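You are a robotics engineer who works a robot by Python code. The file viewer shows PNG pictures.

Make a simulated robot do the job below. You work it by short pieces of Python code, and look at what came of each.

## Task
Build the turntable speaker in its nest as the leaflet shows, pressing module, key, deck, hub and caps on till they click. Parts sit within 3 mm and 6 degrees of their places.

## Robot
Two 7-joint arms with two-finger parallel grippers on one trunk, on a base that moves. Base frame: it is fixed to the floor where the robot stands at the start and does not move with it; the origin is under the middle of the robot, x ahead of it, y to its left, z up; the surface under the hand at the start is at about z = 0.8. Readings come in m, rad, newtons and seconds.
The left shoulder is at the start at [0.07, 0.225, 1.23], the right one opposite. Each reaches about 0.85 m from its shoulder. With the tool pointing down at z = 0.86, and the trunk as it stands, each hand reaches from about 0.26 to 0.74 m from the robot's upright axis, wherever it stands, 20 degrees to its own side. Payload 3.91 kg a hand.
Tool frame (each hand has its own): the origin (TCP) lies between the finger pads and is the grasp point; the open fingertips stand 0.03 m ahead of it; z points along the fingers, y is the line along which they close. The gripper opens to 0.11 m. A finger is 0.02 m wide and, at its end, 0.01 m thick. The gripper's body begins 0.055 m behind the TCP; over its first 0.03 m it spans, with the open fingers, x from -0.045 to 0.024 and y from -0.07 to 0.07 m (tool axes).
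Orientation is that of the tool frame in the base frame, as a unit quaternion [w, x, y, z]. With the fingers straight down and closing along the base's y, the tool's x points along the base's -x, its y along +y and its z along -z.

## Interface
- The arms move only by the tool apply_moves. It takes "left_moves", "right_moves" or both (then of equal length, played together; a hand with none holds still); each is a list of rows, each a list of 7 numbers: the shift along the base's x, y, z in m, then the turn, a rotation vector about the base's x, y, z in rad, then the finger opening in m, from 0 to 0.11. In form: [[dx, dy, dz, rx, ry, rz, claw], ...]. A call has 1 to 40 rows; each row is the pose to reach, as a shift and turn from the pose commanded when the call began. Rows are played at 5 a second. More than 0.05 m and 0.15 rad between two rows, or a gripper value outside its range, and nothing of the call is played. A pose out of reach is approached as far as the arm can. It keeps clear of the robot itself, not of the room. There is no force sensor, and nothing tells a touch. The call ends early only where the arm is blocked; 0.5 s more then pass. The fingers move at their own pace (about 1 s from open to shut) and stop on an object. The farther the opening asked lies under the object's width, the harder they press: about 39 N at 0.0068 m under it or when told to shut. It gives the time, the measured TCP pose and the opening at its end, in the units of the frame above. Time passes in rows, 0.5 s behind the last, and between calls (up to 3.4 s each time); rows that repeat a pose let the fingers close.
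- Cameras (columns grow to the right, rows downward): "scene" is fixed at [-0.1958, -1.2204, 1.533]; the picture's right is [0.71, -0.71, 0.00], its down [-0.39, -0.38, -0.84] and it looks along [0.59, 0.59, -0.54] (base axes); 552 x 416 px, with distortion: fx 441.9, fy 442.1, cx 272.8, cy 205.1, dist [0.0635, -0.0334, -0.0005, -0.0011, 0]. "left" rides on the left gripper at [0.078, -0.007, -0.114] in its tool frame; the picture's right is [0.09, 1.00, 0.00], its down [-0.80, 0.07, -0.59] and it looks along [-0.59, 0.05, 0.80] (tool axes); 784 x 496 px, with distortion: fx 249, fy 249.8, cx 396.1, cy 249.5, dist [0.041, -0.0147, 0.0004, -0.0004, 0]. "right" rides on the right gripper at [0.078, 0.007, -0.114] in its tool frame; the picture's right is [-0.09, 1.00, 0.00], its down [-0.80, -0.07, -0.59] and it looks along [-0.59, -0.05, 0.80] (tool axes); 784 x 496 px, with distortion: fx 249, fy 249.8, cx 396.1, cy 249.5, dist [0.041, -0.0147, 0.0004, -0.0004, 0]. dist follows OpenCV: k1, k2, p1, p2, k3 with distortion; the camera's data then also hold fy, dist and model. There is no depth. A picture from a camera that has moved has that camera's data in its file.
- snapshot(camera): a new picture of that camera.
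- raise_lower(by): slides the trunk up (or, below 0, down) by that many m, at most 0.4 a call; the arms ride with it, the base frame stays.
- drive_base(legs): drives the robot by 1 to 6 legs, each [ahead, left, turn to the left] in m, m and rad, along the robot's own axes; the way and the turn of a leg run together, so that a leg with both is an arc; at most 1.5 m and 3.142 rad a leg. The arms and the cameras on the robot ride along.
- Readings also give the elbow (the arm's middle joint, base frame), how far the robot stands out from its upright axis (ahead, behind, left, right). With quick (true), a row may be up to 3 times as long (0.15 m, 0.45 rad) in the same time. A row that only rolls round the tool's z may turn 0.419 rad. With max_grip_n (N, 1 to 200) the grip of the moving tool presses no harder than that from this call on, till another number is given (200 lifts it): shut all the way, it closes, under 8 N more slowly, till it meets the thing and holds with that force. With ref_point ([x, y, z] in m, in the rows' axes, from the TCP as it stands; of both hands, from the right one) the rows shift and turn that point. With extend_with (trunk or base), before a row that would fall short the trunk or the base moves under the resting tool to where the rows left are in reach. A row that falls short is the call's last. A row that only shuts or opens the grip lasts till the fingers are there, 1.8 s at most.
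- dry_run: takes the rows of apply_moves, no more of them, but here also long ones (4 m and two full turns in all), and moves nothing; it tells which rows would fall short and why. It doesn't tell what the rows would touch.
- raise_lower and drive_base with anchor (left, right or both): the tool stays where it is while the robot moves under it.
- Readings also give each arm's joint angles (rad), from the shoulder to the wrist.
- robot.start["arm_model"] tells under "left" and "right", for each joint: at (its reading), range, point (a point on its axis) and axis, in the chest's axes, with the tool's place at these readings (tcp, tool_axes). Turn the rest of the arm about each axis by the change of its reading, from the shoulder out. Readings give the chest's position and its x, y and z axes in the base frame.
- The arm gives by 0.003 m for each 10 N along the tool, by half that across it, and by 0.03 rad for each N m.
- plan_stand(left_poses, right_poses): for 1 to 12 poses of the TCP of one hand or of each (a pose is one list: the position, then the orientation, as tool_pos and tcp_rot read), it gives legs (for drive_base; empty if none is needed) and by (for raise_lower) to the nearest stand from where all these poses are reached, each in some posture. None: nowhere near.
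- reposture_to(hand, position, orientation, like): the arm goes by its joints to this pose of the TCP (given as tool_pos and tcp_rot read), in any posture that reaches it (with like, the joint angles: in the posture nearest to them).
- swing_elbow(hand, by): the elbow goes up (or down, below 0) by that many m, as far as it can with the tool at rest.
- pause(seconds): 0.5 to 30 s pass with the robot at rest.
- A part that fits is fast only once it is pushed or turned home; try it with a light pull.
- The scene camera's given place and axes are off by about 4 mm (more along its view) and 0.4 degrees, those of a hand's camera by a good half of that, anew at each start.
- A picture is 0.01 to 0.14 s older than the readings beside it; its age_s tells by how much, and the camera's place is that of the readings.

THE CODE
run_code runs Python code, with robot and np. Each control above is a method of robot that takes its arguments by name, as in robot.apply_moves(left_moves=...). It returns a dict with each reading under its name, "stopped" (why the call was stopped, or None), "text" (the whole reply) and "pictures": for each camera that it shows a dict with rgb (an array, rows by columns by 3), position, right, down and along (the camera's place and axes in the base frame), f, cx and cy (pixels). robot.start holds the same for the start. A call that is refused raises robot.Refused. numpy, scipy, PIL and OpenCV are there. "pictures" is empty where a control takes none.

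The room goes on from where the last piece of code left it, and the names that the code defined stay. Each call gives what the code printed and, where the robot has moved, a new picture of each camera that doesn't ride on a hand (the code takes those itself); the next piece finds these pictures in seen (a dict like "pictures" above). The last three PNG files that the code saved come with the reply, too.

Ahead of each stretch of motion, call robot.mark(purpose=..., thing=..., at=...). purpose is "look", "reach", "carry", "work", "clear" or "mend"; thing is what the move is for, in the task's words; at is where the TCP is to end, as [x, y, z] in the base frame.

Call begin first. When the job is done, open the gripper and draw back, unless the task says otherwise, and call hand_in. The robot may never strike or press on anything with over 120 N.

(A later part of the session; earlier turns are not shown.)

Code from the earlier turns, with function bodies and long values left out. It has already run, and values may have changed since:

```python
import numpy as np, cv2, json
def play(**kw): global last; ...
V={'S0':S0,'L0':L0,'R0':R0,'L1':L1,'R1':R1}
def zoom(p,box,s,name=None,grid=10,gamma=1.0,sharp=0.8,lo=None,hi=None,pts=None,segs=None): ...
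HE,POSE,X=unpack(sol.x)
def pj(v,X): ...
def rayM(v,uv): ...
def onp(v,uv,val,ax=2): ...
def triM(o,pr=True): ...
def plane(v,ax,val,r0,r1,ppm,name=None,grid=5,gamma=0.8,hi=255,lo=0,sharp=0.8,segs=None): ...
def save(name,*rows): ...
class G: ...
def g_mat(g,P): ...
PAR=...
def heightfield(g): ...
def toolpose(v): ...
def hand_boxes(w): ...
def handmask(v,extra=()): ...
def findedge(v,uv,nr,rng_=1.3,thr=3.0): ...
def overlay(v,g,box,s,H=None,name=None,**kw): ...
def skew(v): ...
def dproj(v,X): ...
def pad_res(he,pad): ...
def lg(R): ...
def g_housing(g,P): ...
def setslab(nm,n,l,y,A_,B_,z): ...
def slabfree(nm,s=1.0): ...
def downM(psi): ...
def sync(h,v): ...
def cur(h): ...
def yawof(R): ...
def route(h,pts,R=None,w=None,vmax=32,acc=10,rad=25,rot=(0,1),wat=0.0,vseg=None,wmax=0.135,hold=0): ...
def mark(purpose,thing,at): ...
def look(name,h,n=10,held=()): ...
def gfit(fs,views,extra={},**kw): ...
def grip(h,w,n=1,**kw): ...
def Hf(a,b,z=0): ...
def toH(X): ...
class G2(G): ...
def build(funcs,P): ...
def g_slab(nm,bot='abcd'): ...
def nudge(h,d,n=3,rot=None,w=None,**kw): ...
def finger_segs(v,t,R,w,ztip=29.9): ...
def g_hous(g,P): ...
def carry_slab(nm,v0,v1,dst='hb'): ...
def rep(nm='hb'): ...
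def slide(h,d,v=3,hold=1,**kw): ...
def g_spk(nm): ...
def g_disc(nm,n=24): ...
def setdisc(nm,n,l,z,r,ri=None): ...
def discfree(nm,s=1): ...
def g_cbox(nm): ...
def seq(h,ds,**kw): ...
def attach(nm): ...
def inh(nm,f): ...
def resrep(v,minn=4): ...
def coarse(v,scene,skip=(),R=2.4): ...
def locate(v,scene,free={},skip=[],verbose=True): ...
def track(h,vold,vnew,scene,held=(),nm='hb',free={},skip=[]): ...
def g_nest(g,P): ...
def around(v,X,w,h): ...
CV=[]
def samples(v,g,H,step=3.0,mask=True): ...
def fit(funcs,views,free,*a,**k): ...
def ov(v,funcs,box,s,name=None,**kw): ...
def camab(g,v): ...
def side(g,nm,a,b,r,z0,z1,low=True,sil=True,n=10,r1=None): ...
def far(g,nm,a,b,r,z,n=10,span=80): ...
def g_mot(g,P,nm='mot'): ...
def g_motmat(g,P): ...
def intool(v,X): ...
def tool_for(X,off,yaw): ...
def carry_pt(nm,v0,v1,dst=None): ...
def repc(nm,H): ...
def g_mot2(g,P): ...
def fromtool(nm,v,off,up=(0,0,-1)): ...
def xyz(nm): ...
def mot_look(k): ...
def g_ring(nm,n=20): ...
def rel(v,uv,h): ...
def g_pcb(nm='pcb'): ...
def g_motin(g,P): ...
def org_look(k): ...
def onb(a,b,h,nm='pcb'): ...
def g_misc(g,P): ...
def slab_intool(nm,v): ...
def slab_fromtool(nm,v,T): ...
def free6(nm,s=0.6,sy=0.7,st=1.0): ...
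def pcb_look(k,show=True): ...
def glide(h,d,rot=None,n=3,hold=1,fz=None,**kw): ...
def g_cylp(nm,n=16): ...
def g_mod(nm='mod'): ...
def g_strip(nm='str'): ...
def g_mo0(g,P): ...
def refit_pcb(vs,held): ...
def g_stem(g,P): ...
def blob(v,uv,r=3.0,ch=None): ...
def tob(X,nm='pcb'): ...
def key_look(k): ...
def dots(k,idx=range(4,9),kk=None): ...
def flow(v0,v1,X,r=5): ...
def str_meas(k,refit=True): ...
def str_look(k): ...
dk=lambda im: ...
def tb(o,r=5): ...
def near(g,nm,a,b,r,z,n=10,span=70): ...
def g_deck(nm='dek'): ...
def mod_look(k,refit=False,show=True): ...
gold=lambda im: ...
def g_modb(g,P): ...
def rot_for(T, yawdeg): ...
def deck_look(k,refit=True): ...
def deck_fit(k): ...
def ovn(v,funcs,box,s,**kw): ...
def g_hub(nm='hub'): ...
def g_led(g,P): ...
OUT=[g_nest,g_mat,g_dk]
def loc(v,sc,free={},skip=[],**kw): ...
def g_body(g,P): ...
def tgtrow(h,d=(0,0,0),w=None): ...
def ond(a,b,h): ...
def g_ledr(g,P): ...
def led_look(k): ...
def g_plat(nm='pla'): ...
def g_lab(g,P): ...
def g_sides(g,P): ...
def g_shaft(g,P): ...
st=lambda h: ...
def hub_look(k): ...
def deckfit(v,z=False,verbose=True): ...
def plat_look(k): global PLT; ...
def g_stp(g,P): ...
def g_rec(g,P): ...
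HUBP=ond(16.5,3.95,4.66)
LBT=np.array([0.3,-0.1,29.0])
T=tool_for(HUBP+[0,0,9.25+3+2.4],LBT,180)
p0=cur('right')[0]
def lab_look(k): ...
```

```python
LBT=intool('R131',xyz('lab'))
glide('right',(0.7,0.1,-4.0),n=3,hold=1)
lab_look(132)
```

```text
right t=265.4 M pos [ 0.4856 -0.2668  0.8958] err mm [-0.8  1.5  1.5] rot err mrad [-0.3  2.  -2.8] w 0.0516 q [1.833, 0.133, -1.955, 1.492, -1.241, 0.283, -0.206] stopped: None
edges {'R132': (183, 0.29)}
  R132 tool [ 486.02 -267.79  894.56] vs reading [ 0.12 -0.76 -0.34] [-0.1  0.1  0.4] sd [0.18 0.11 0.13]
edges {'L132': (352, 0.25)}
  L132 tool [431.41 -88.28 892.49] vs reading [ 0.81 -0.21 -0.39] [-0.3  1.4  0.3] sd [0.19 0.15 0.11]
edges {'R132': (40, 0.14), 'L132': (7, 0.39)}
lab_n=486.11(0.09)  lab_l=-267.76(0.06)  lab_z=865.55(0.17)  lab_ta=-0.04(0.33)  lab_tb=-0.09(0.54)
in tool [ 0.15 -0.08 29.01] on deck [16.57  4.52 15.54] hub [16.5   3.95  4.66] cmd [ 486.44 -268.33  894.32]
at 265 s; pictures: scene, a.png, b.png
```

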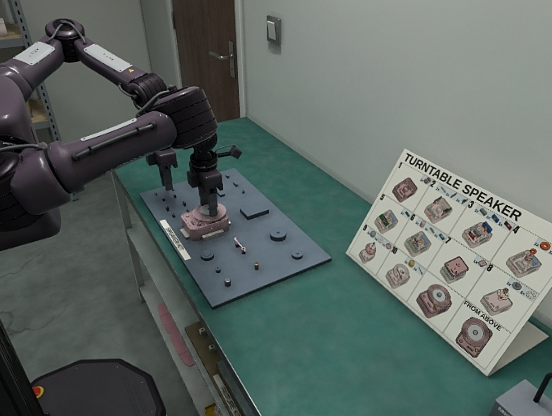

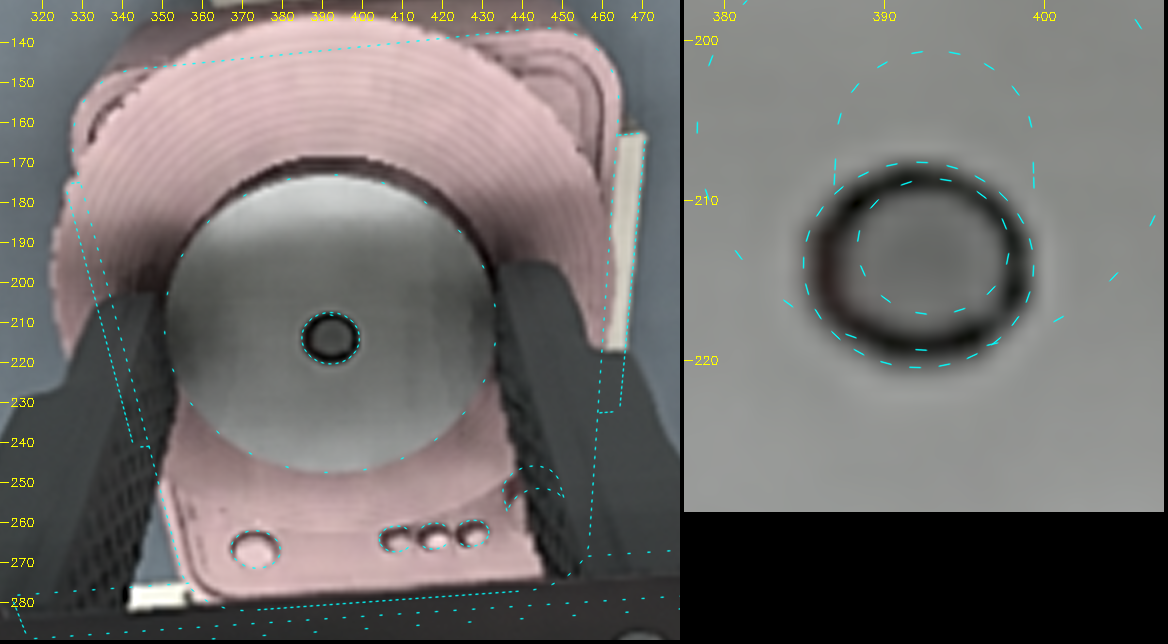

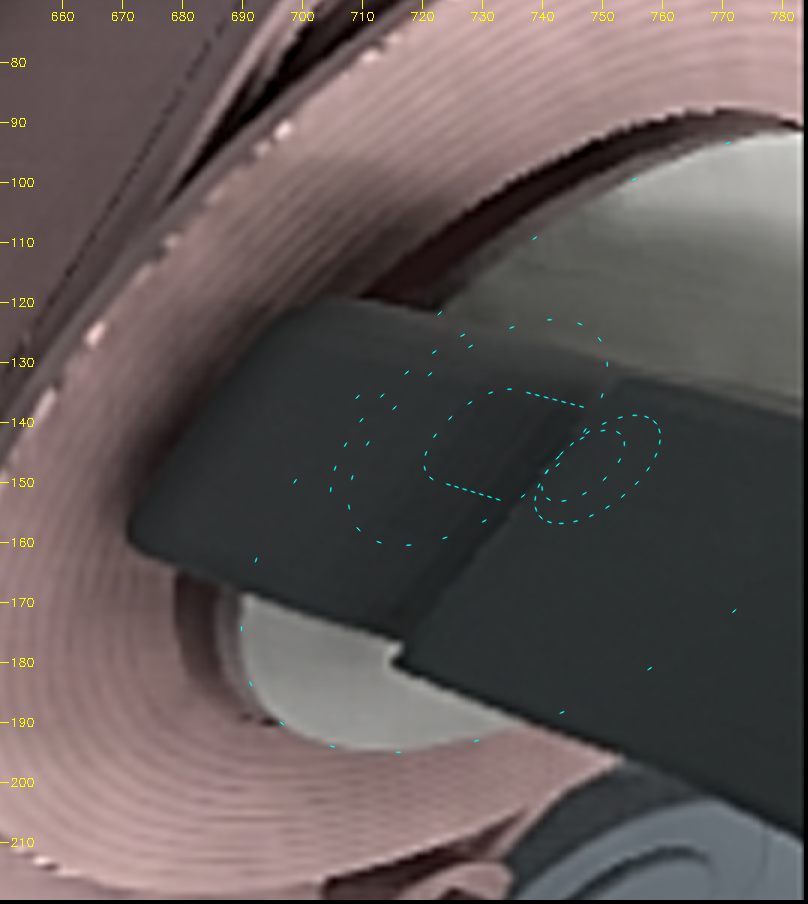

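```python
glide('right',(0,-0.3,-3.1),n=2,hold=1)
lab_look(133)
print('tip gap',toolpose('R133')[0][2]-32.2-PAR['pla_z'])
```

```text
right t=266.4 M pos [ 0.486  -0.2696  0.8925] err mm [-0.5 -1.   1.3] rot err mrad [-0.3  2.  -2.8] w 0.0516 q [1.827, 0.136, -1.958, 1.496, -1.237, 0.278, -0.206] stopped: None
edges {'R133': (162, 0.27)}
  R133 tool [ 485.78 -269.1   891.54] vs reading [ 0.55 -0.15 -0.56] [-1.   0.1  0.1] sd [0.17 0.11 0.13]
edges {'L133': (345, 0.24)}
  L133 tool [431.44 -88.3  892.49] vs reading [ 0.84 -0.24 -0.39] [-0.2  1.6  0.4] sd [0.2  0.15 0.11]
edges {'R133': (40, 0.21), 'L133': (8, 0.21)}
lab_n=485.80(0.09)  lab_l=-268.96(0.06)  lab_z=862.59(0.17)  lab_ta=-0.17(0.33)  lab_tb=0.05(0.52)
in tool [ 0.09 -0.2  28.95] on deck [16.25  3.33 12.58] hub [16.5   3.95  4.66] cmd [ 486.44 -268.63  891.22]
tip gap 1.067926817139437
at 266 s; pictures: scene, a.png, b.png
```

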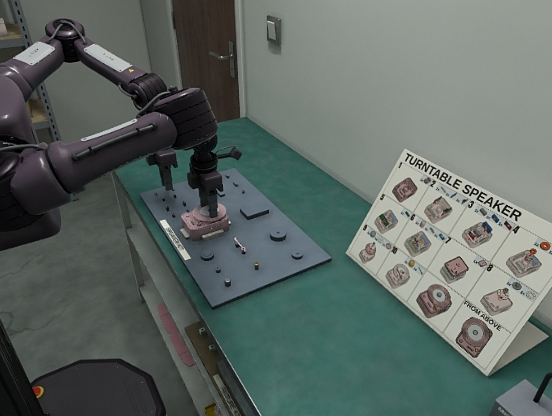

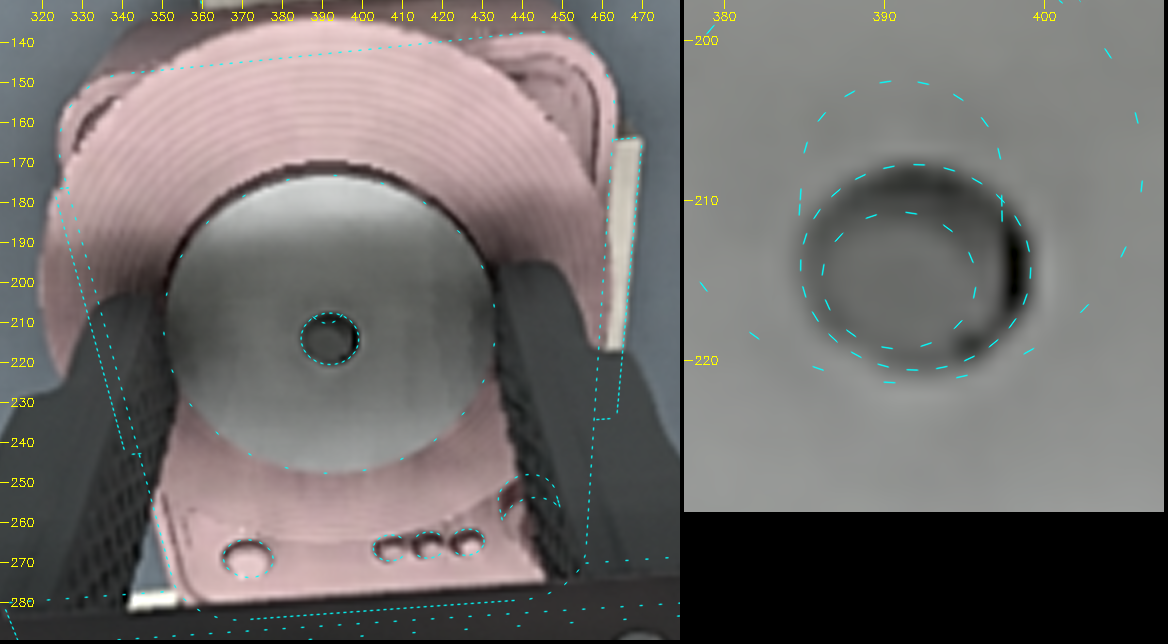

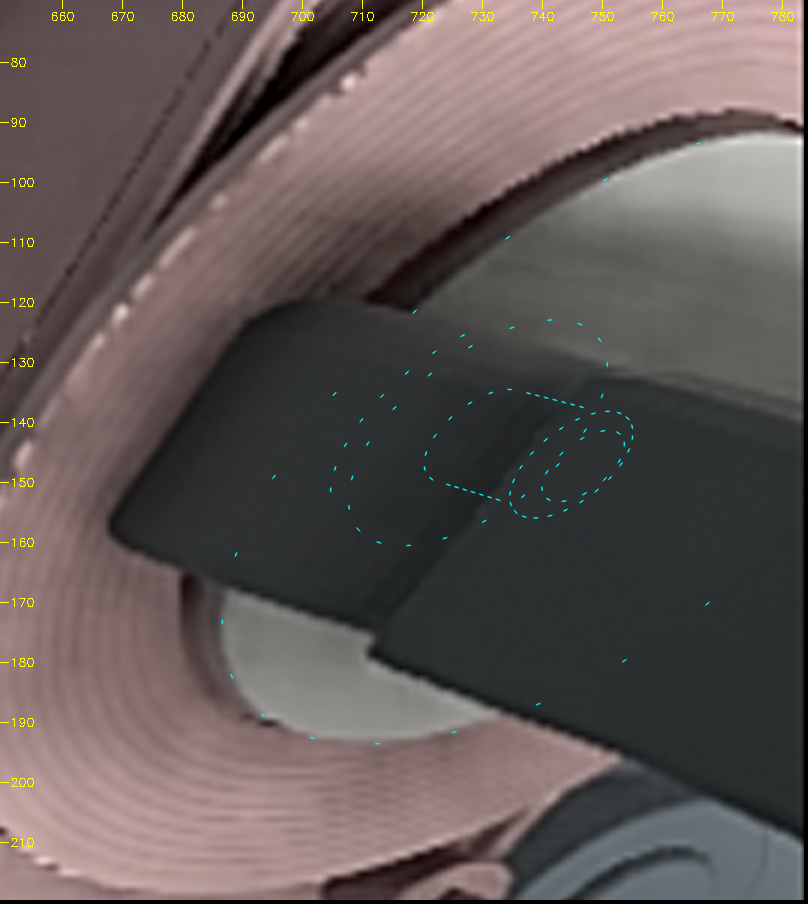

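```python
mark('clear','label disc',(486.4,-268.6,905))
grip('right',60)
look('R134','right'); loc('R134',OUT); look('L134','left'); loc('L134',OUT)
X=ond(16.5,3.95,9.5); PAR.update({'lab_n':X[0],'lab_l':X[1],'lab_z':X[2],'lab_ta':0,'lab_tb':0})
CV[:]=['R134','L134']
fit([g_lab],['R134','L134'],{'lab_n':1.5,'lab_l':1.5,'lab_z':1.5,'lab_ta':2,'lab_tb':2},pose_free=[],skip=['lab_i'],rngs=(2,1.3,1),occl=False)
print(np.round(tob(xyz('lab'),'dek'),2))
save('a.png',[ov('R134',OUT+[g_lab],(310,130,480,290),4,gamma=0.9),ovn('L134',[g_lab],(650,70,784,220),5,gamma=0.9)])
def seenby(X,maxd=330):
    out=[]
    for v in V:
        if v in POSE and V[v]['cam']!='scene':
            t,R=POSE[v]; d=np.linalg.norm(np.array(X)-t); 
            try: c=np.ravel(pj(v,np.array(X,float)))
            except Exception: continue
            tt,Rt=toolpose(v); q=Rt.T@(np.array(X)-t)
            if d<maxd and q@np.array([-0.59,0,0.8])>30 and 8<c[0]<776 and 8<c[1]<488 and (c[1]<268 or c[0]<150 or c[0]>640): out.append((v,int(d),int(c[0]),int(c[1]),int(np.degrees(np.arcsin((t[2]-X[2])/d))),int(np.degrees(np.arctan2(t[1]-X[1],t[0]-X[0])))))
    return out
print(seenby((423,-510,822)))
```

```text
right t=267.2 M pos [ 0.4855 -0.2685  0.8921] err mm [-1.   0.1  0.9] rot err mrad [-0.3  2.  -2.8] w 0.0603 q [1.829, 0.133, -1.958, 1.494, -1.239, 0.279, -0.206] stopped: None
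edges {'R134': (187, 0.35)}
  R134 tool [ 485.59 -268.67  891.95] vs reading [ 0.35 -0.16  0.3 ] [-0.8  0.5  1.1] sd [0.17 0.11 0.13]
edges {'L134': (348, 0.25)}
  L134 tool [431.45 -88.34 892.51] vs reading [ 0.82 -0.19 -0.37] [-0.2  1.6  0.4] sd [0.2  0.15 0.11]
edges {'R134': (24, 0.43), 'L134': (8, 0.57)}
lab_n=485.79(0.10)  lab_l=-268.42(0.08)  lab_z=859.47(0.22)  lab_ta=0.46(0.38)  lab_tb=-0.23(0.58)
[16.24  3.87  9.46]
[('R2', 248, 440, 134, 74, 32), ('L3', 314, 698, 215, 34, 72), ('R3', 191, 452, 154, 70, 32), ('R7', 191, 453, 155, 70, 32), ('R8', 191, 453, 154, 70, 32), ('R9', 191, 453, 154, 70, 32), ('R12', 191, 453, 154, 70, 32), ('R13', 191, 453, 154, 70, 32), ('R17', 191, 453, 155, 70, 32), ('R20', 190, 453, 155, 70, 32), ('L23', 305, 624, 267, 34, 58), ('R23', 190, 453, 155, 70, 32), ('R26', 191, 453, 155, 69, 32), ('R27', 191, 453, 154, 69, 32), ('R28', 195, 501, 237, 50, 32), ('R29', 189, 505, 245, 48, 32), ('R35', 203, 461, 194, 62, 26), ('L37', 329, 647, 309, 27, 56), ('R38', 204, 462, 194, 62, 27), ('L41', 306, 705, 225, 33, 71), ('R41', 203, 461, 194, 62, 26), ('L42', 305, 709, 225, 32, 71), ('L43', 302, 714, 228, 32, 71), ('L44', 300, 721, 231, 31, 71), ('L45', 299, 722, 232, 31, 71), ('L46', 299, 722, 232, 31, 71), ('R49', 203, 461, 194, 62, 26), ('R50', 203, 461, 194, 62, 26), ('R51', 203, 461, 194, 62, 26), ('R52', 203, 461, 194, 62, 26), ('L56', 327, 656, 284, 30, 60), ('R56', 203, 461, 194, 62, 26), ('L57', 328, 658, 284, 30, 60), ('R57', 203, 461, 194, 62, 26), ('L58', 325, 663, 287, 29, 60), ('R58', 203, 461, 194, 62, 26), ('L59', 324, 666, 287, 29, 60), ('R59', 203, 461, 194, 62, 27), ('L64', 316, 688, 237, 32, 68), ('R64', 203, 461, 194, 62, 26), ('L65', 315, 688, 246, 32, 68), ('R65', 203, 461, 194, 62, 26), ('L66', 312, 694, 248, 31, 68),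 ('R66', 203, 461, 194, 62, 26), ('L67', 311, 696, 250, 31, 68), ('R67', 203, 461, 194, 62, 26), ('L68', 310, 698, 249, 31, 68), ('R68', 203, 461, 194, 62, 26), ('R71', 203, 461, 194, 62, 26), ('L72', 329, 732, 231, 30, 72), ('R72', 203, 461, 194, 62, 26), ('L73', 327, 733, 231, 30, 72), ('R73', 203, 461, 194, 62, 27), ('L74', 327, 734, 232, 30, 72), ('R74', 203, 461, 194, 62, 27), ('L75', 328, 733, 230, 30, 72), ('R75', 203, 461, 194, 62, 26), ('L76', 327, 734, 232, 30, 72), ('R76', 203, 461, 194, 62, 26), ('R79', 203, 461, 194, 62, 26), ('R80', 203, 461, 194, 62, 26), ('R81', 203, 461, 194, 62, 26), ('R82', 203, 461, 194, 62, 26), ('R83', 203, 461, 194, 62, 26), ('L87', 315, 687, 246, 32, 67), ('R87', 203, 461, 194, 62, 26), ('L88', 314, 690, 245, 31, 68), ('R88', 203, 461, 194, 62, 26), ('L89', 312, 694, 248, 31, 68), ('R89', 203, 461, 194, 62, 26), ('L90', 312, 696, 249, 30, 68), ('R90', 203, 461, 193, 62, 27), ('L91', 312, 697, 250, 30, 68), ('R91', 203, 462, 193, 62, 27), ('L92', 313, 694, 249, 31, 68), ('R92', 203, 461, 194, 62, 26), ('L93', 311, 696, 251, 30, 68), ('R93', 203, 461, 194, 62, 26), ('R94', 203, 461, 194, 62, 26), ('L97', 326, 656, 250, 33, 63), ('R97', 203, 461, 194, 62, 26), ('L98', 324, 660, 258, 32, 63), ('R98', 203, 461, 194, 62, 26), ('L99', 321, 662, 259, 32, 63), ('R99', 203, 461, 194, 62, 26), ('L100', 319, 666, 261, 32, 63), ('R100', 203, 461, 194, 62, 26), ('L101', 320, 666, 261, 32, 63), ('R101', 203, 461, 194, 62, 26), ('L102', 319, 667, 263, 31, 63), ('R102', 203, 461, 194, 62, 27), ('L103', 318, 669, 264, 31, 63), ('R103', 203, 461, 194, 62, 27), ('L104', 318, 669, 265, 31, 63), ('R104', 203, 461, 193, 62, 27), ('L105', 319, 666, 262, 31, 63), ('R105', 203, 461, 194, 62, 26), ('L106', 318, 670, 264, 31, 63), ('R106', 203, 461, 194, 62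, 26), ('R107', 197, 596, 200, 45, 55), ('R108', 196, 595, 197, 45, 56), ('R109', 196, 594, 199, 45, 56), ('R110', 325, 687, 238, 32, 59), ('R111', 323, 688, 238, 32, 59), ('R112', 323, 688, 239, 32, 58), ('R113', 322, 690, 239, 32, 59), ('R114', 321, 692, 241, 32, 58), ('R124', 327, 678, 232, 34, 58), ('R125', 325, 684, 235, 33, 58), ('R126', 324, 687, 236, 33, 59), ('R127', 323, 689, 237, 32, 59), ('R131', 329, 677, 227, 34, 59), ('R132', 328, 681, 231, 34, 59), ('R133', 325, 683, 232, 33, 59), ('R134', 326, 683, 232, 33, 59)]
at 267 s; pictures: scene, a.png
```

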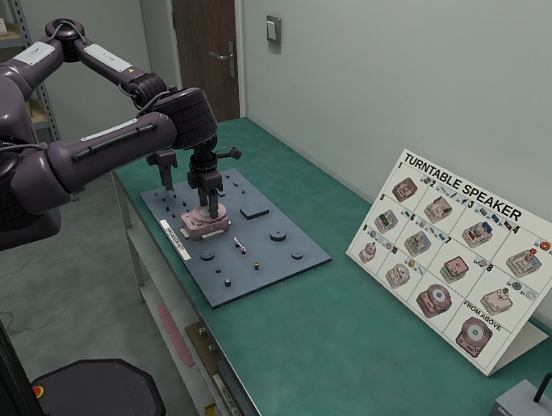

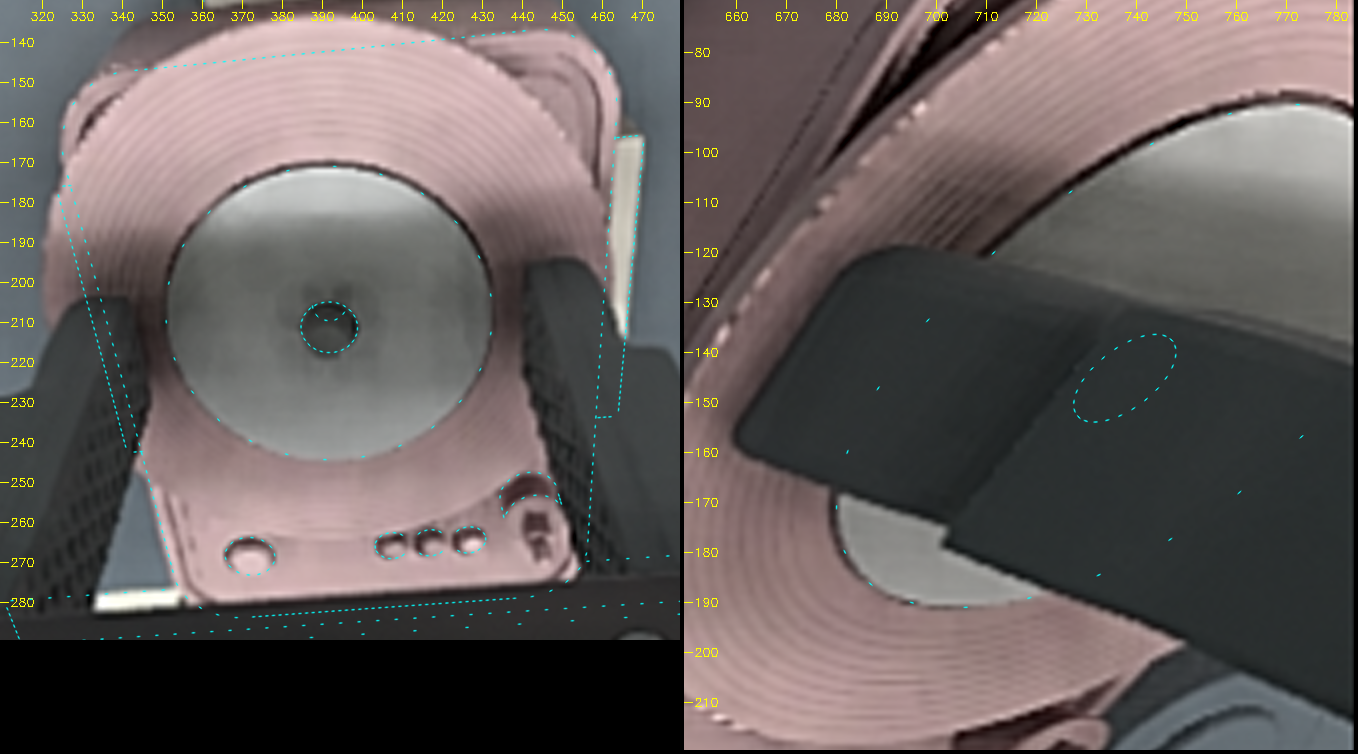

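```python
X=np.array((423,-510,820.))
vs=['R3','R29','R35','R108','R134','L45']
save('a.png',[zoom(V[v],around(v,X,48,48),10,gamma=0.8) for v in vs[:3]])
save('b.png',[zoom(V[v],around(v,X,48,48),10,gamma=0.8) for v in vs[3:]])
```

```text
at 267 s; pictures: a.png, b.png
```

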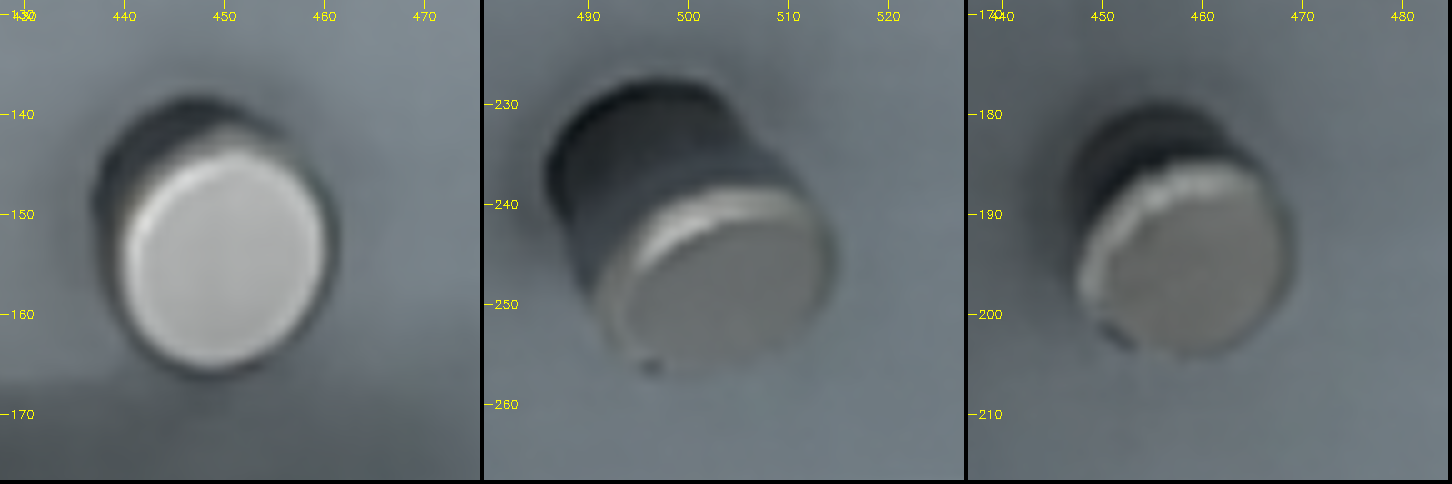

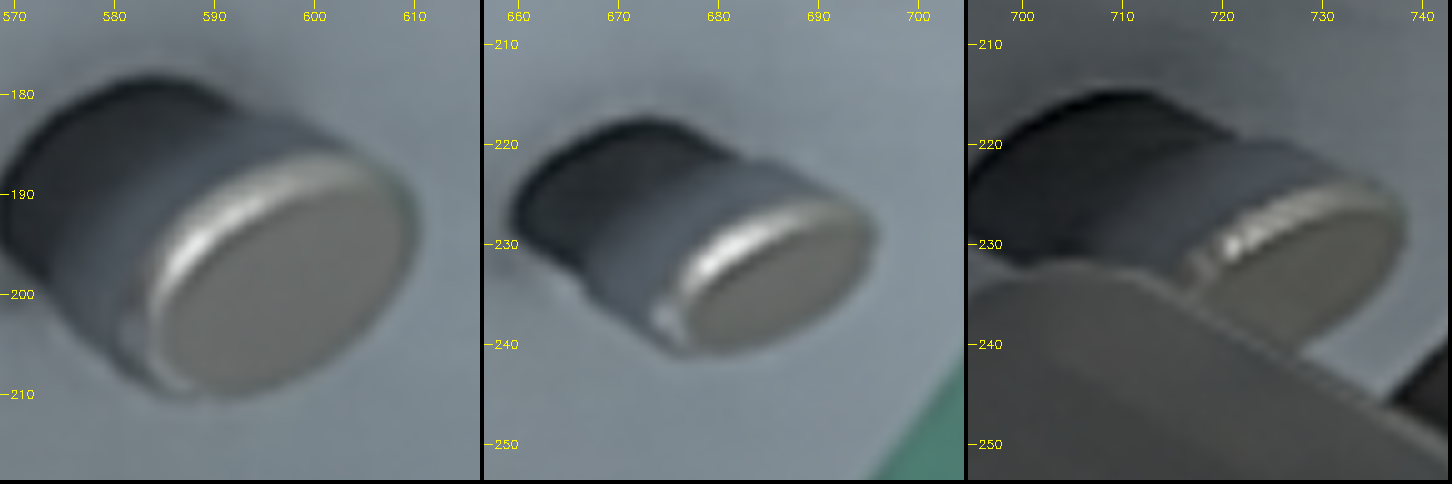

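```python
def g_cap(nm,stand=False):
    def f(g,P):
        z=P[nm+'_z']; g.frame(P[nm+'_n'],P[nm+'_l'],0,P.get(nm+'_ta',0),P.get(nm+'_tb',0),z); r=P[nm+'_r']; c=P[nm+'_c']; H=P[nm+'_H']
        near(g,nm+'_top',0,0,r-c,z,n=10,span=75); far(g,nm+'_top',0,0,r-c,z,n=8,span=45)
        near(g,nm+'_ch',0,0,r,z-c,n=8,span=50); side(g,nm,0,0,r,z-H,z-c,n=10)
        g.cyl(nm,0,0,r-c,z-0.2,edge=False)
        if stand:
            g.frame(P[nm+'_sn'],P[nm+'_sl'],0); side(g,nm+'_st',0,0,P[nm+'_sr'],P[nm+'_sz'],z-H-2.5,n=10)
    return f
obs={'R3':(450,154.6),'R29':(503.3,249),'R35':(458.3,195.7),'R108':(596.5,199.7),'R134':(686,234.5)}
X=triM(obs); print(X)
```

```text
[ 424.3 -506.7  827.1] {'R3': [-0.4, 0.2], 'R29': [-0.0, 0.0], 'R35': [0.4, -0.0], 'R108': [0.1, -0.2], 'R134': [-0.0, 0.0]}
[ 424.30739584 -506.72162671  827.12301172]
at 267 s; pictures: none, as the robot has not moved
```

```python
PAR.update({'sc_n':424.3,'sc_l':-506.7,'sc_z':827.1,'sc_r':8.0,'sc_c':1.1,'sc_H':7.0,'sc_sn':424.3,'sc_sl':-506.7,'sc_sr':7.1,'sc_sz':810.2})
vs=['R3','R29','R35','R108','R134','R127','R107']
fit([g_cap('sc',True)],vs,{k:1.0 for k in ('sc_n','sc_l','sc_z','sc_r','sc_c','sc_H','sc_sn','sc_sl','sc_sr','sc_sz')},pose_free=[],rngs=(1.5,1.2,1,0.9),occl=False,thr=2)
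X=xyz('sc')-[0,0,6]
ims=[]
for v in ['R3','R29','R108','R134']:
    CV[:]=[v]; ims.append(ovn(v,[g_cap('sc',True)],around(v,X,50,46),8,gamma=0.8))
save('a.png',ims)
```

```text
edges {'R3': (34, 0.2), 'R29': (47, 0.24), 'R35': (46, 0.39), 'R108': (48, 0.2), 'R134': (54, 0.23), 'R127': (52, 0.31), 'R107': (49, 0.14)}
sc_n=424.02(0.05)  sc_l=-507.09(0.07)  sc_z=827.04(0.08)  sc_r=7.95(0.03)  sc_c=1.45(0.04)  sc_H=8.05(0.10)  sc_sn=423.96(0.08)  sc_sl=-507.09(0.10)  sc_sr=6.89(0.05)  sc_sz=810.01(0.14)
at 267 s; pictures: a.png
```

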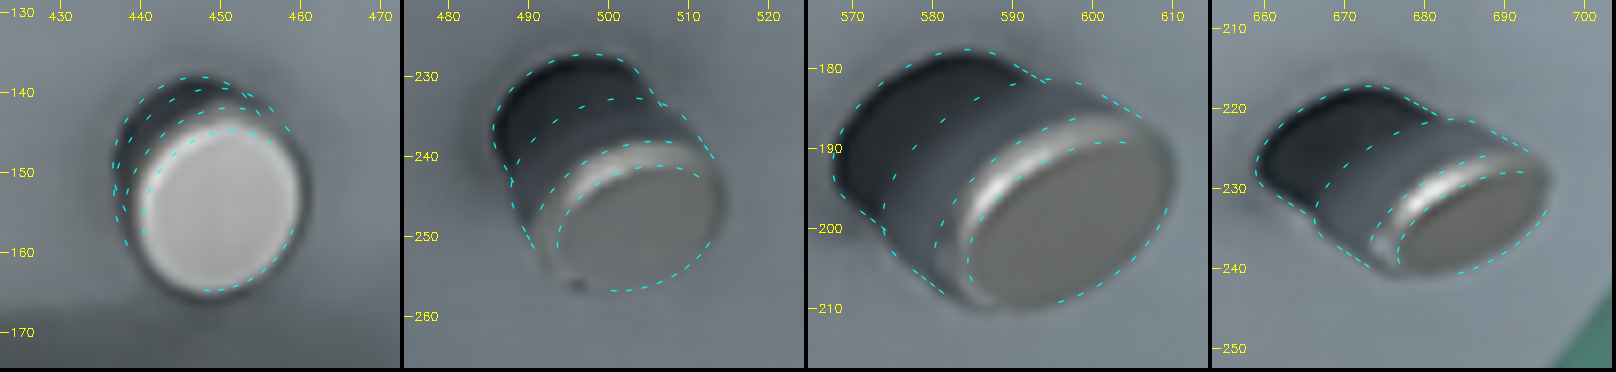

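```python
SCT=np.array([0,0.1,25.7])
T=tool_for(xyz('sc'),SCT,180); print(T)
mark('reach','silver cap',T)
p0=cur('right')[0]
play(right=route('right',[(p0[0],p0[1],905),(470,-345,903),(T[0],T[1],880),T+[0,0,0.6]],180,rad=[10,25,14],vseg=[12,36,38,11],w=30,wat=0.2,hold=1))
look('R135','right'); loc('R135',OUT)
look('L135','left'); loc('L135',OUT)
CV[:]=['R135']; SC0={k:PAR[k] for k in PAR if k.startswith('sc_')}
print('by map',intool('R135',xyz('sc')))
fit([g_cap('sc')],['R135'],{'sc_n':1,'sc_l':1,'sc_z':0.3},pose_free=[],rngs=(1.5,1.2,1),occl=False,thr=2)
print(intool('R135',xyz('sc')))
save('a.png',[ovn('R135',[g_cap('sc')],(355,180,430,250),10,gamma=0.8)])
save('b.png',[zoom(V['R135'],(0,0,784,496),1.6,grid=50)])
```

```text
[ 424.02035991 -506.98666324  852.74219411]
right t=271.0 M pos [ 0.4242 -0.507   0.8528] err mm [ 0.2  0.  -0.5] rot err mrad [-4.7  5.4  1.4] w 0.0301 q [1.908, 0.89, -2.171, 1.995, -1.185, 0.056, -0.513] stopped: None
edges {'R135': (209, 0.39)}
  R135 tool [ 424.   -506.9   853.78] vs reading [ 0.42 -0.22  0.6 ] [ 0.5  2.6 -0.3] sd [0.23 0.17 0.14]
edges {'L135': (362, 0.24)}
  L135 tool [431.53 -89.49 892.84] vs reading [ 0.21 -0.88 -0.72] [-0.4  1.8  0.2] sd [0.19 0.15 0.11]
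by map [ 0.23  0.07 26.74]
edges {'R135': (34, 0.15)}
sc_n=424.21(0.16)  sc_l=-506.99(0.09)  sc_z=827.03(0.29)
[ 4.200e-01 -2.000e-02  2.675e+01]
at 271 s; pictures: scene, a.png, b.png
```

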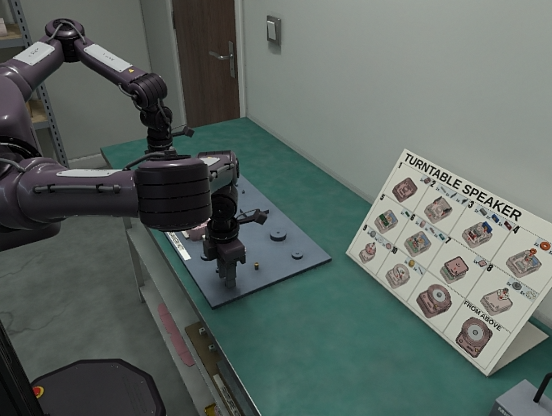

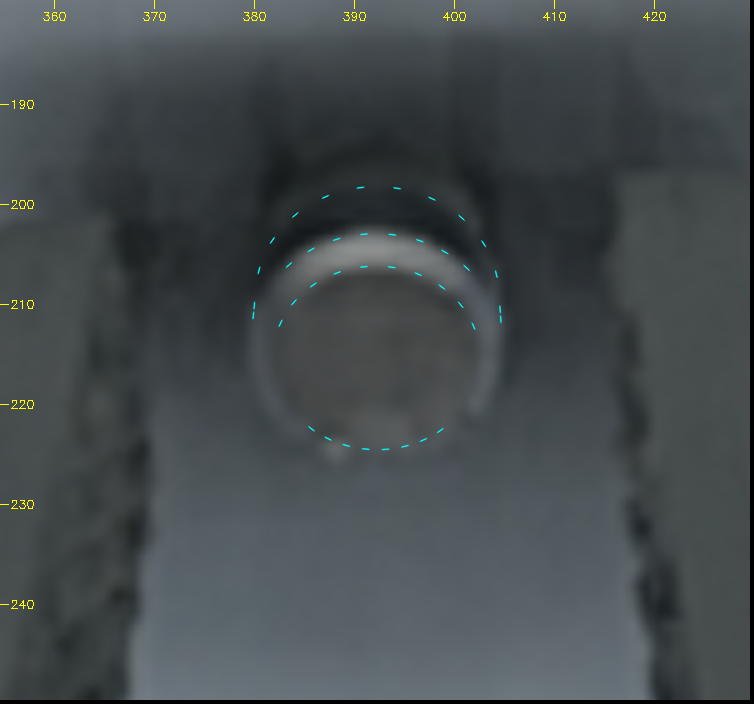

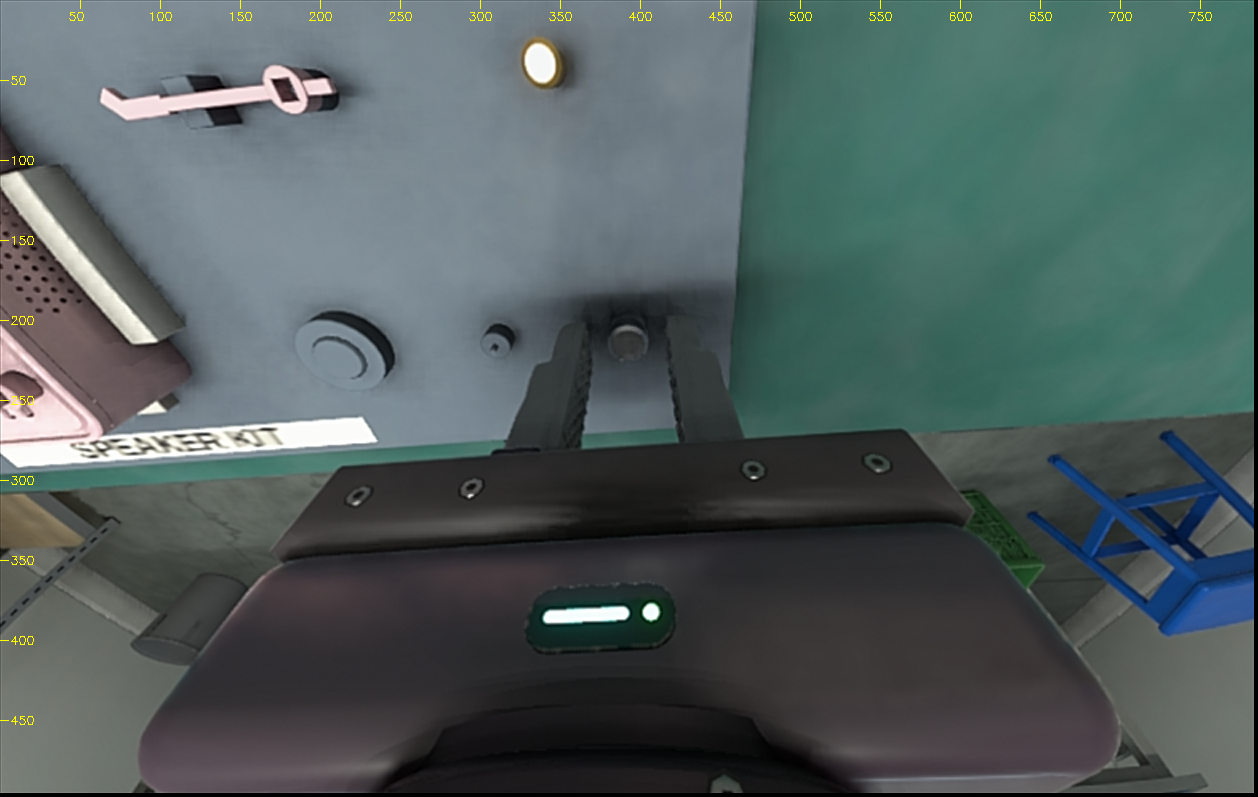

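```python
grip('right',0,max_grip_n=35)
look('R136','right'); loc('R136',OUT)
CV[:]=['R136']; fit([g_cap('sc')],['R136'],{'sc_n':1,'sc_l':1,'sc_z':0.2},pose_free=[],rngs=(1.5,1.2,1),occl=False,thr=2)
SCT=intool('R136',xyz('sc')); print(SCT)
save('a.png',[ovn('R136',[g_cap('sc')],(365,185,420,240),10,gamma=0.8)])
# hub from the left view with nothing in the way
CV[:]=['L135']
def g_peg(g,P):
    z=P['hub_z']; g.frame(P['hub_n'],P['hub_l'],0,0,0,z)
    side(g,'peg',0,0,P['hb_p'],z+5.2,z+P['hb_h1'],low=False); far(g,'pegtop',0,0,P['hb_rt'],z+P['hb_h'],n=8,span=60); near(g,'pegtop',0,0,P['hb_rt'],z+P['hb_h'],n=8,span=60)
save('b.png',[ovn('L135',[g_peg,g_lab],(700,115,775,175),12,gamma=0.9)])
```

```text
right t=272.2 M pos [ 0.4235 -0.507   0.8538] err mm [-0.5  0.   0.5] rot err mrad [-4.5  3.4 -6.8] w 0.0149 q [1.906, 0.888, -2.169, 1.997, -1.187, 0.052, -0.503] stopped: None
edges {'R136': (209, 0.41)}
  R136 tool [ 423.74 -506.19  853.49] vs reading [ 0.56  0.06 -0.2 ] [-1.1  1.6 -0.1] sd [0.22 0.17 0.14]
edges {'R136': (28, 0.27)}
sc_n=423.48(0.12)  sc_l=-506.39(0.13)  sc_z=827.07(0.20)
[-0.12  0.04 26.42]
at 272 s; pictures: scene, a.png, b.png
```

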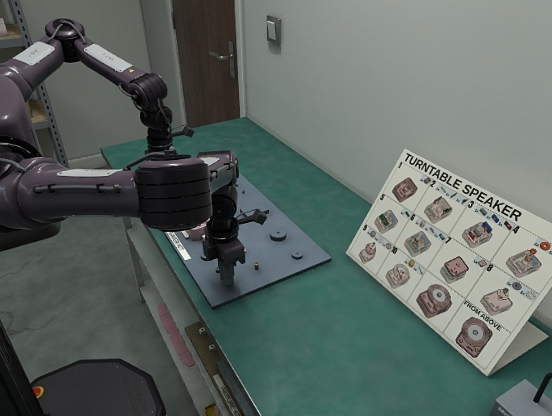

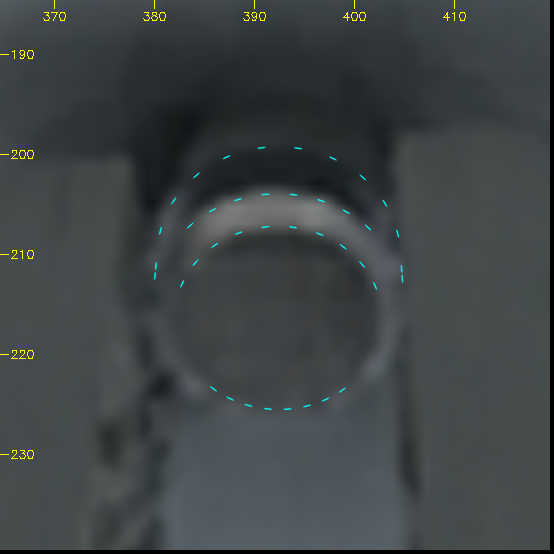

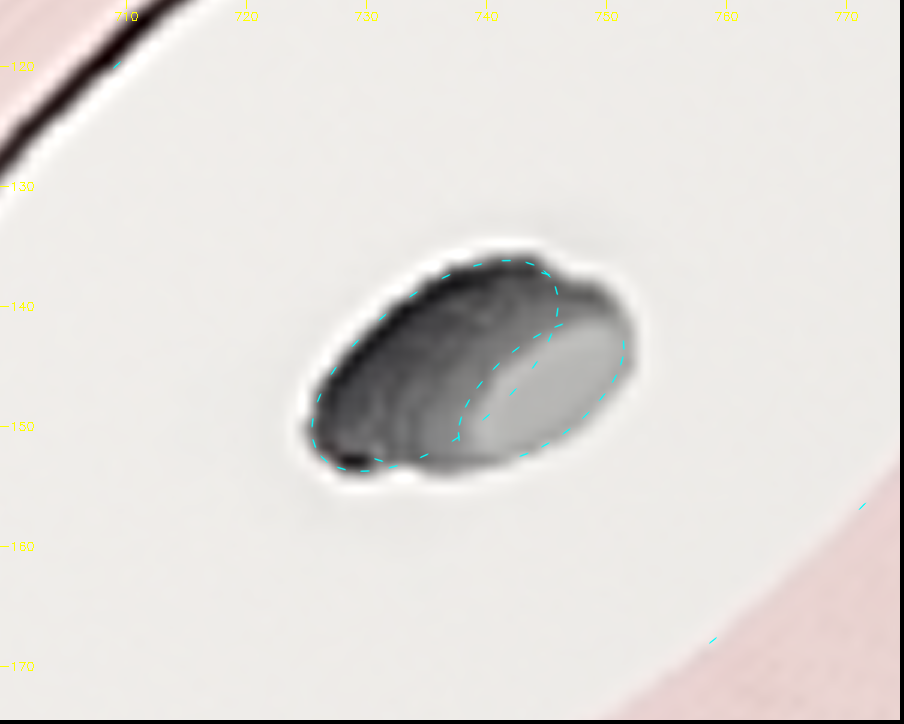

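```python
SCT=np.array([0.0,0.05,26.45])
T=tool_for(HUBP+[0,0,9.25+2.7+8.05],SCT,180); print(T)
p0=cur('right')[0]
mark('carry','silver cap',T-[0,0,7])
play(right=route('right',[p0+[0,0,24],(p0[0]+14,p0[1]+45,909),(T[0]-2,T[1]-12,909),T],180,rad=[10,20,7],vseg=[8,18,36,7],hold=1))
def cap_look(k,nm,CT,tgt,extra=(),box=(365,185,420,240),lbox=(670,100,784,200),fitcap=True):
    R_,L_='R%d'%k,'L%d'%k; r=PAR[nm+'_r']
    look(R_,'right',held=[(-r-0.5,r+0.5,-r-0.5,r+0.5,CT[2]-1,CT[2]+PAR[nm+'_H']+0.5)]); look(L_,'left')
    loc(R_,OUT+list(extra),skip=['pla_rec','pla_hole','lab_i']); V[R_]['held']=(); loc(L_,OUT+list(extra),skip=['pla_rec','pla_hole','lab_i'])
    fromtool(nm,R_,CT); CV[:]=[R_]
    print('nominal on deck',np.round(tob(xyz(nm),'dek'),2))
    if fitcap: fit([g_cap(nm)],[R_],{nm+'_n':0.7,nm+'_l':0.7,nm+'_z':0.4},pose_free=[],rngs=(1.3,1),occl=False,thr=2)
    print('in tool',intool(R_,xyz(nm)),'on deck',np.round(tob(xyz(nm),'dek'),2),'target',np.round(tob(tgt,'dek'),2),'cmd',np.round(cur('right')[0],2))
    CV[:]=[R_]
    save('a.png',[ov(R_,OUT+list(extra),(310,130,480,290),4,gamma=0.9),ovn(R_,[g_cap(nm)],box,11,gamma=0.7)])
    CV[:]=[L_]
    save('b.png',[ovn(L_,[g_cap(nm)],lbox,8,gamma=0.9)])
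cap_look(137,'sc',SCT,HUBP+[0,0,9.25],extra=[g_plat(),g_lab])
```

```text
[ 486.04403455 -268.28465626  901.12124938]
right t=276.3 M pos [ 0.486  -0.2667  0.9014] err mm [-0.   1.6  0.3] rot err mrad [-0.3  2.  -6.8] w 0.0149 q [1.847, 0.133, -1.944, 1.492, -1.257, 0.295, -0.204] stopped: None
edges {'R137': (189, 0.24)}
  R137 tool [ 486.55 -267.23  901.46] vs reading [ 0.55 -0.67 -0.09] [-0.4  0.8  0.5] sd [0.15 0.1  0.13]
edges {'L137': (360, 0.21)}
  L137 tool [431.44 -88.3  892.48] vs reading [-0.51  0.19 -0.24] [-0.2  1.1  0.4] sd [0.17 0.13 0.1 ]
nominal on deck [16.93  4.94 25.  ]
edges {'R137': (27, 0.3)}
sc_n=486.49(0.20)  sc_l=-267.04(0.14)  sc_z=875.26(0.36)
in tool [ 2.00e-02 -2.50e-01  2.62e+01] on deck [16.96  5.25 25.24] target [16.5   3.95 13.91] cmd [ 486.04 -268.28  901.12]
at 276 s; pictures: scene, a.png, b.png
```

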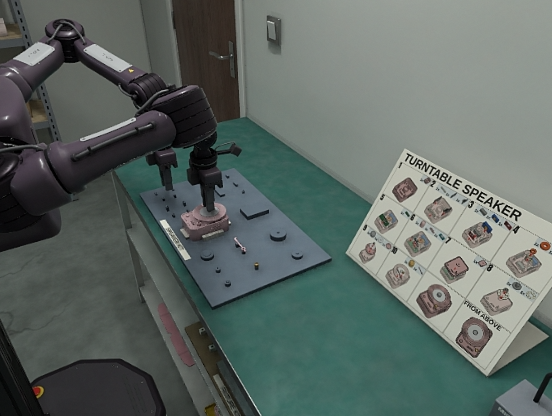

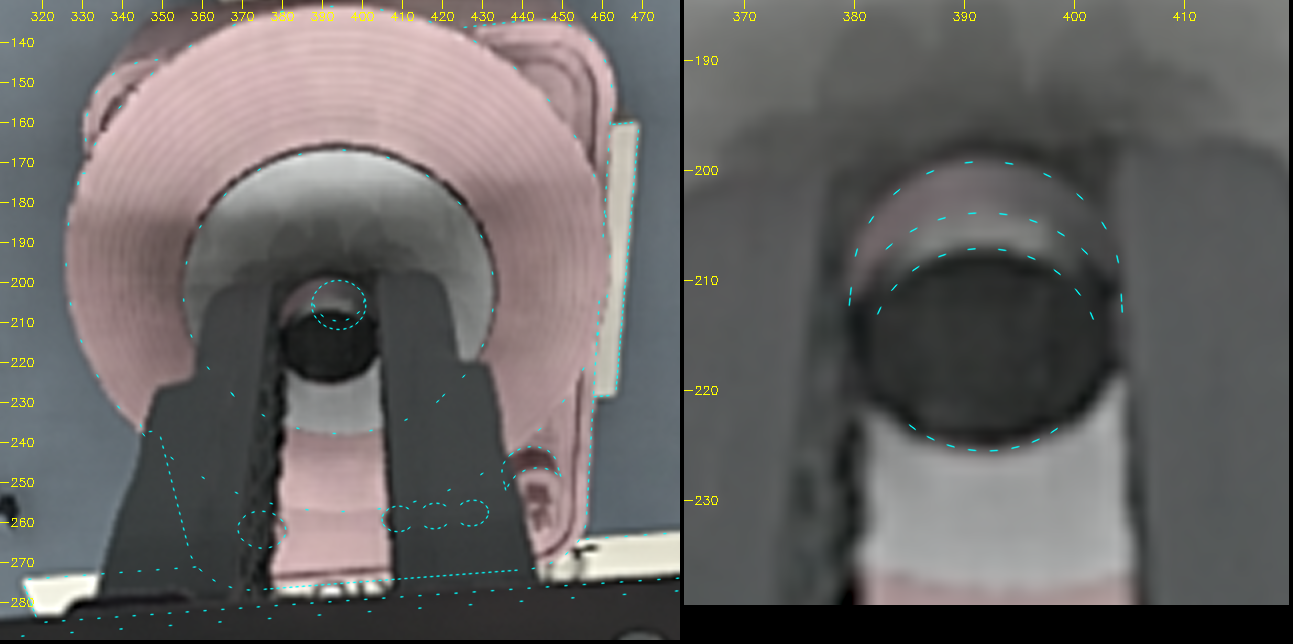

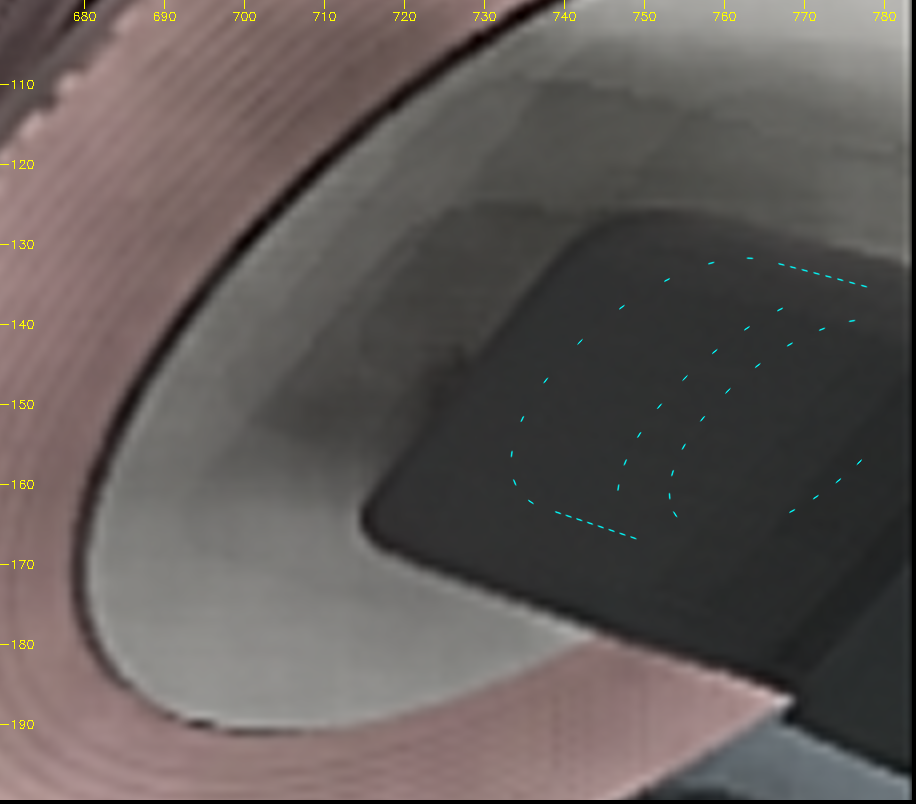

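```python
SCT=np.array([0.0,-0.1,26.3])
glide('right',(-0.3,-0.45,-3.8),n=3,hold=1)
cap_look(138,'sc',SCT,HUBP+[0,0,9.25],extra=[g_plat(),g_lab])
```

```text
right t=277.4 M pos [ 0.4864 -0.2668  0.8981] err mm [0.6 1.9 0.8] rot err mrad [-0.3  2.  -6.8] w 0.0149 q [1.84, 0.134, -1.948, 1.494, -1.251, 0.288, -0.204] stopped: None
edges {'R138': (173, 0.23)}
  R138 tool [ 486.39 -267.96  897.73] vs reading [ 0.79 -1.14 -0.1 ] [-0.8  0.7  0.4] sd [0.15 0.1  0.13]
edges {'L138': (361, 0.21)}
  L138 tool [431.47 -88.25 892.46] vs reading [-0.49  0.24 -0.25] [-0.1  1.1  0.1] sd [0.17 0.13 0.1 ]
nominal on deck [16.77  4.36 21.42]
edges {'R138': (27, 0.17)}
sc_n=486.40(0.20)  sc_l=-267.73(0.14)  sc_z=871.62(0.36)
in tool [ 0.08 -0.3  26.11] on deck [16.85  4.56 21.61] target [16.5   3.95 13.91] cmd [ 485.74 -268.73  897.32]
at 277 s; pictures: scene, a.png, b.png
```

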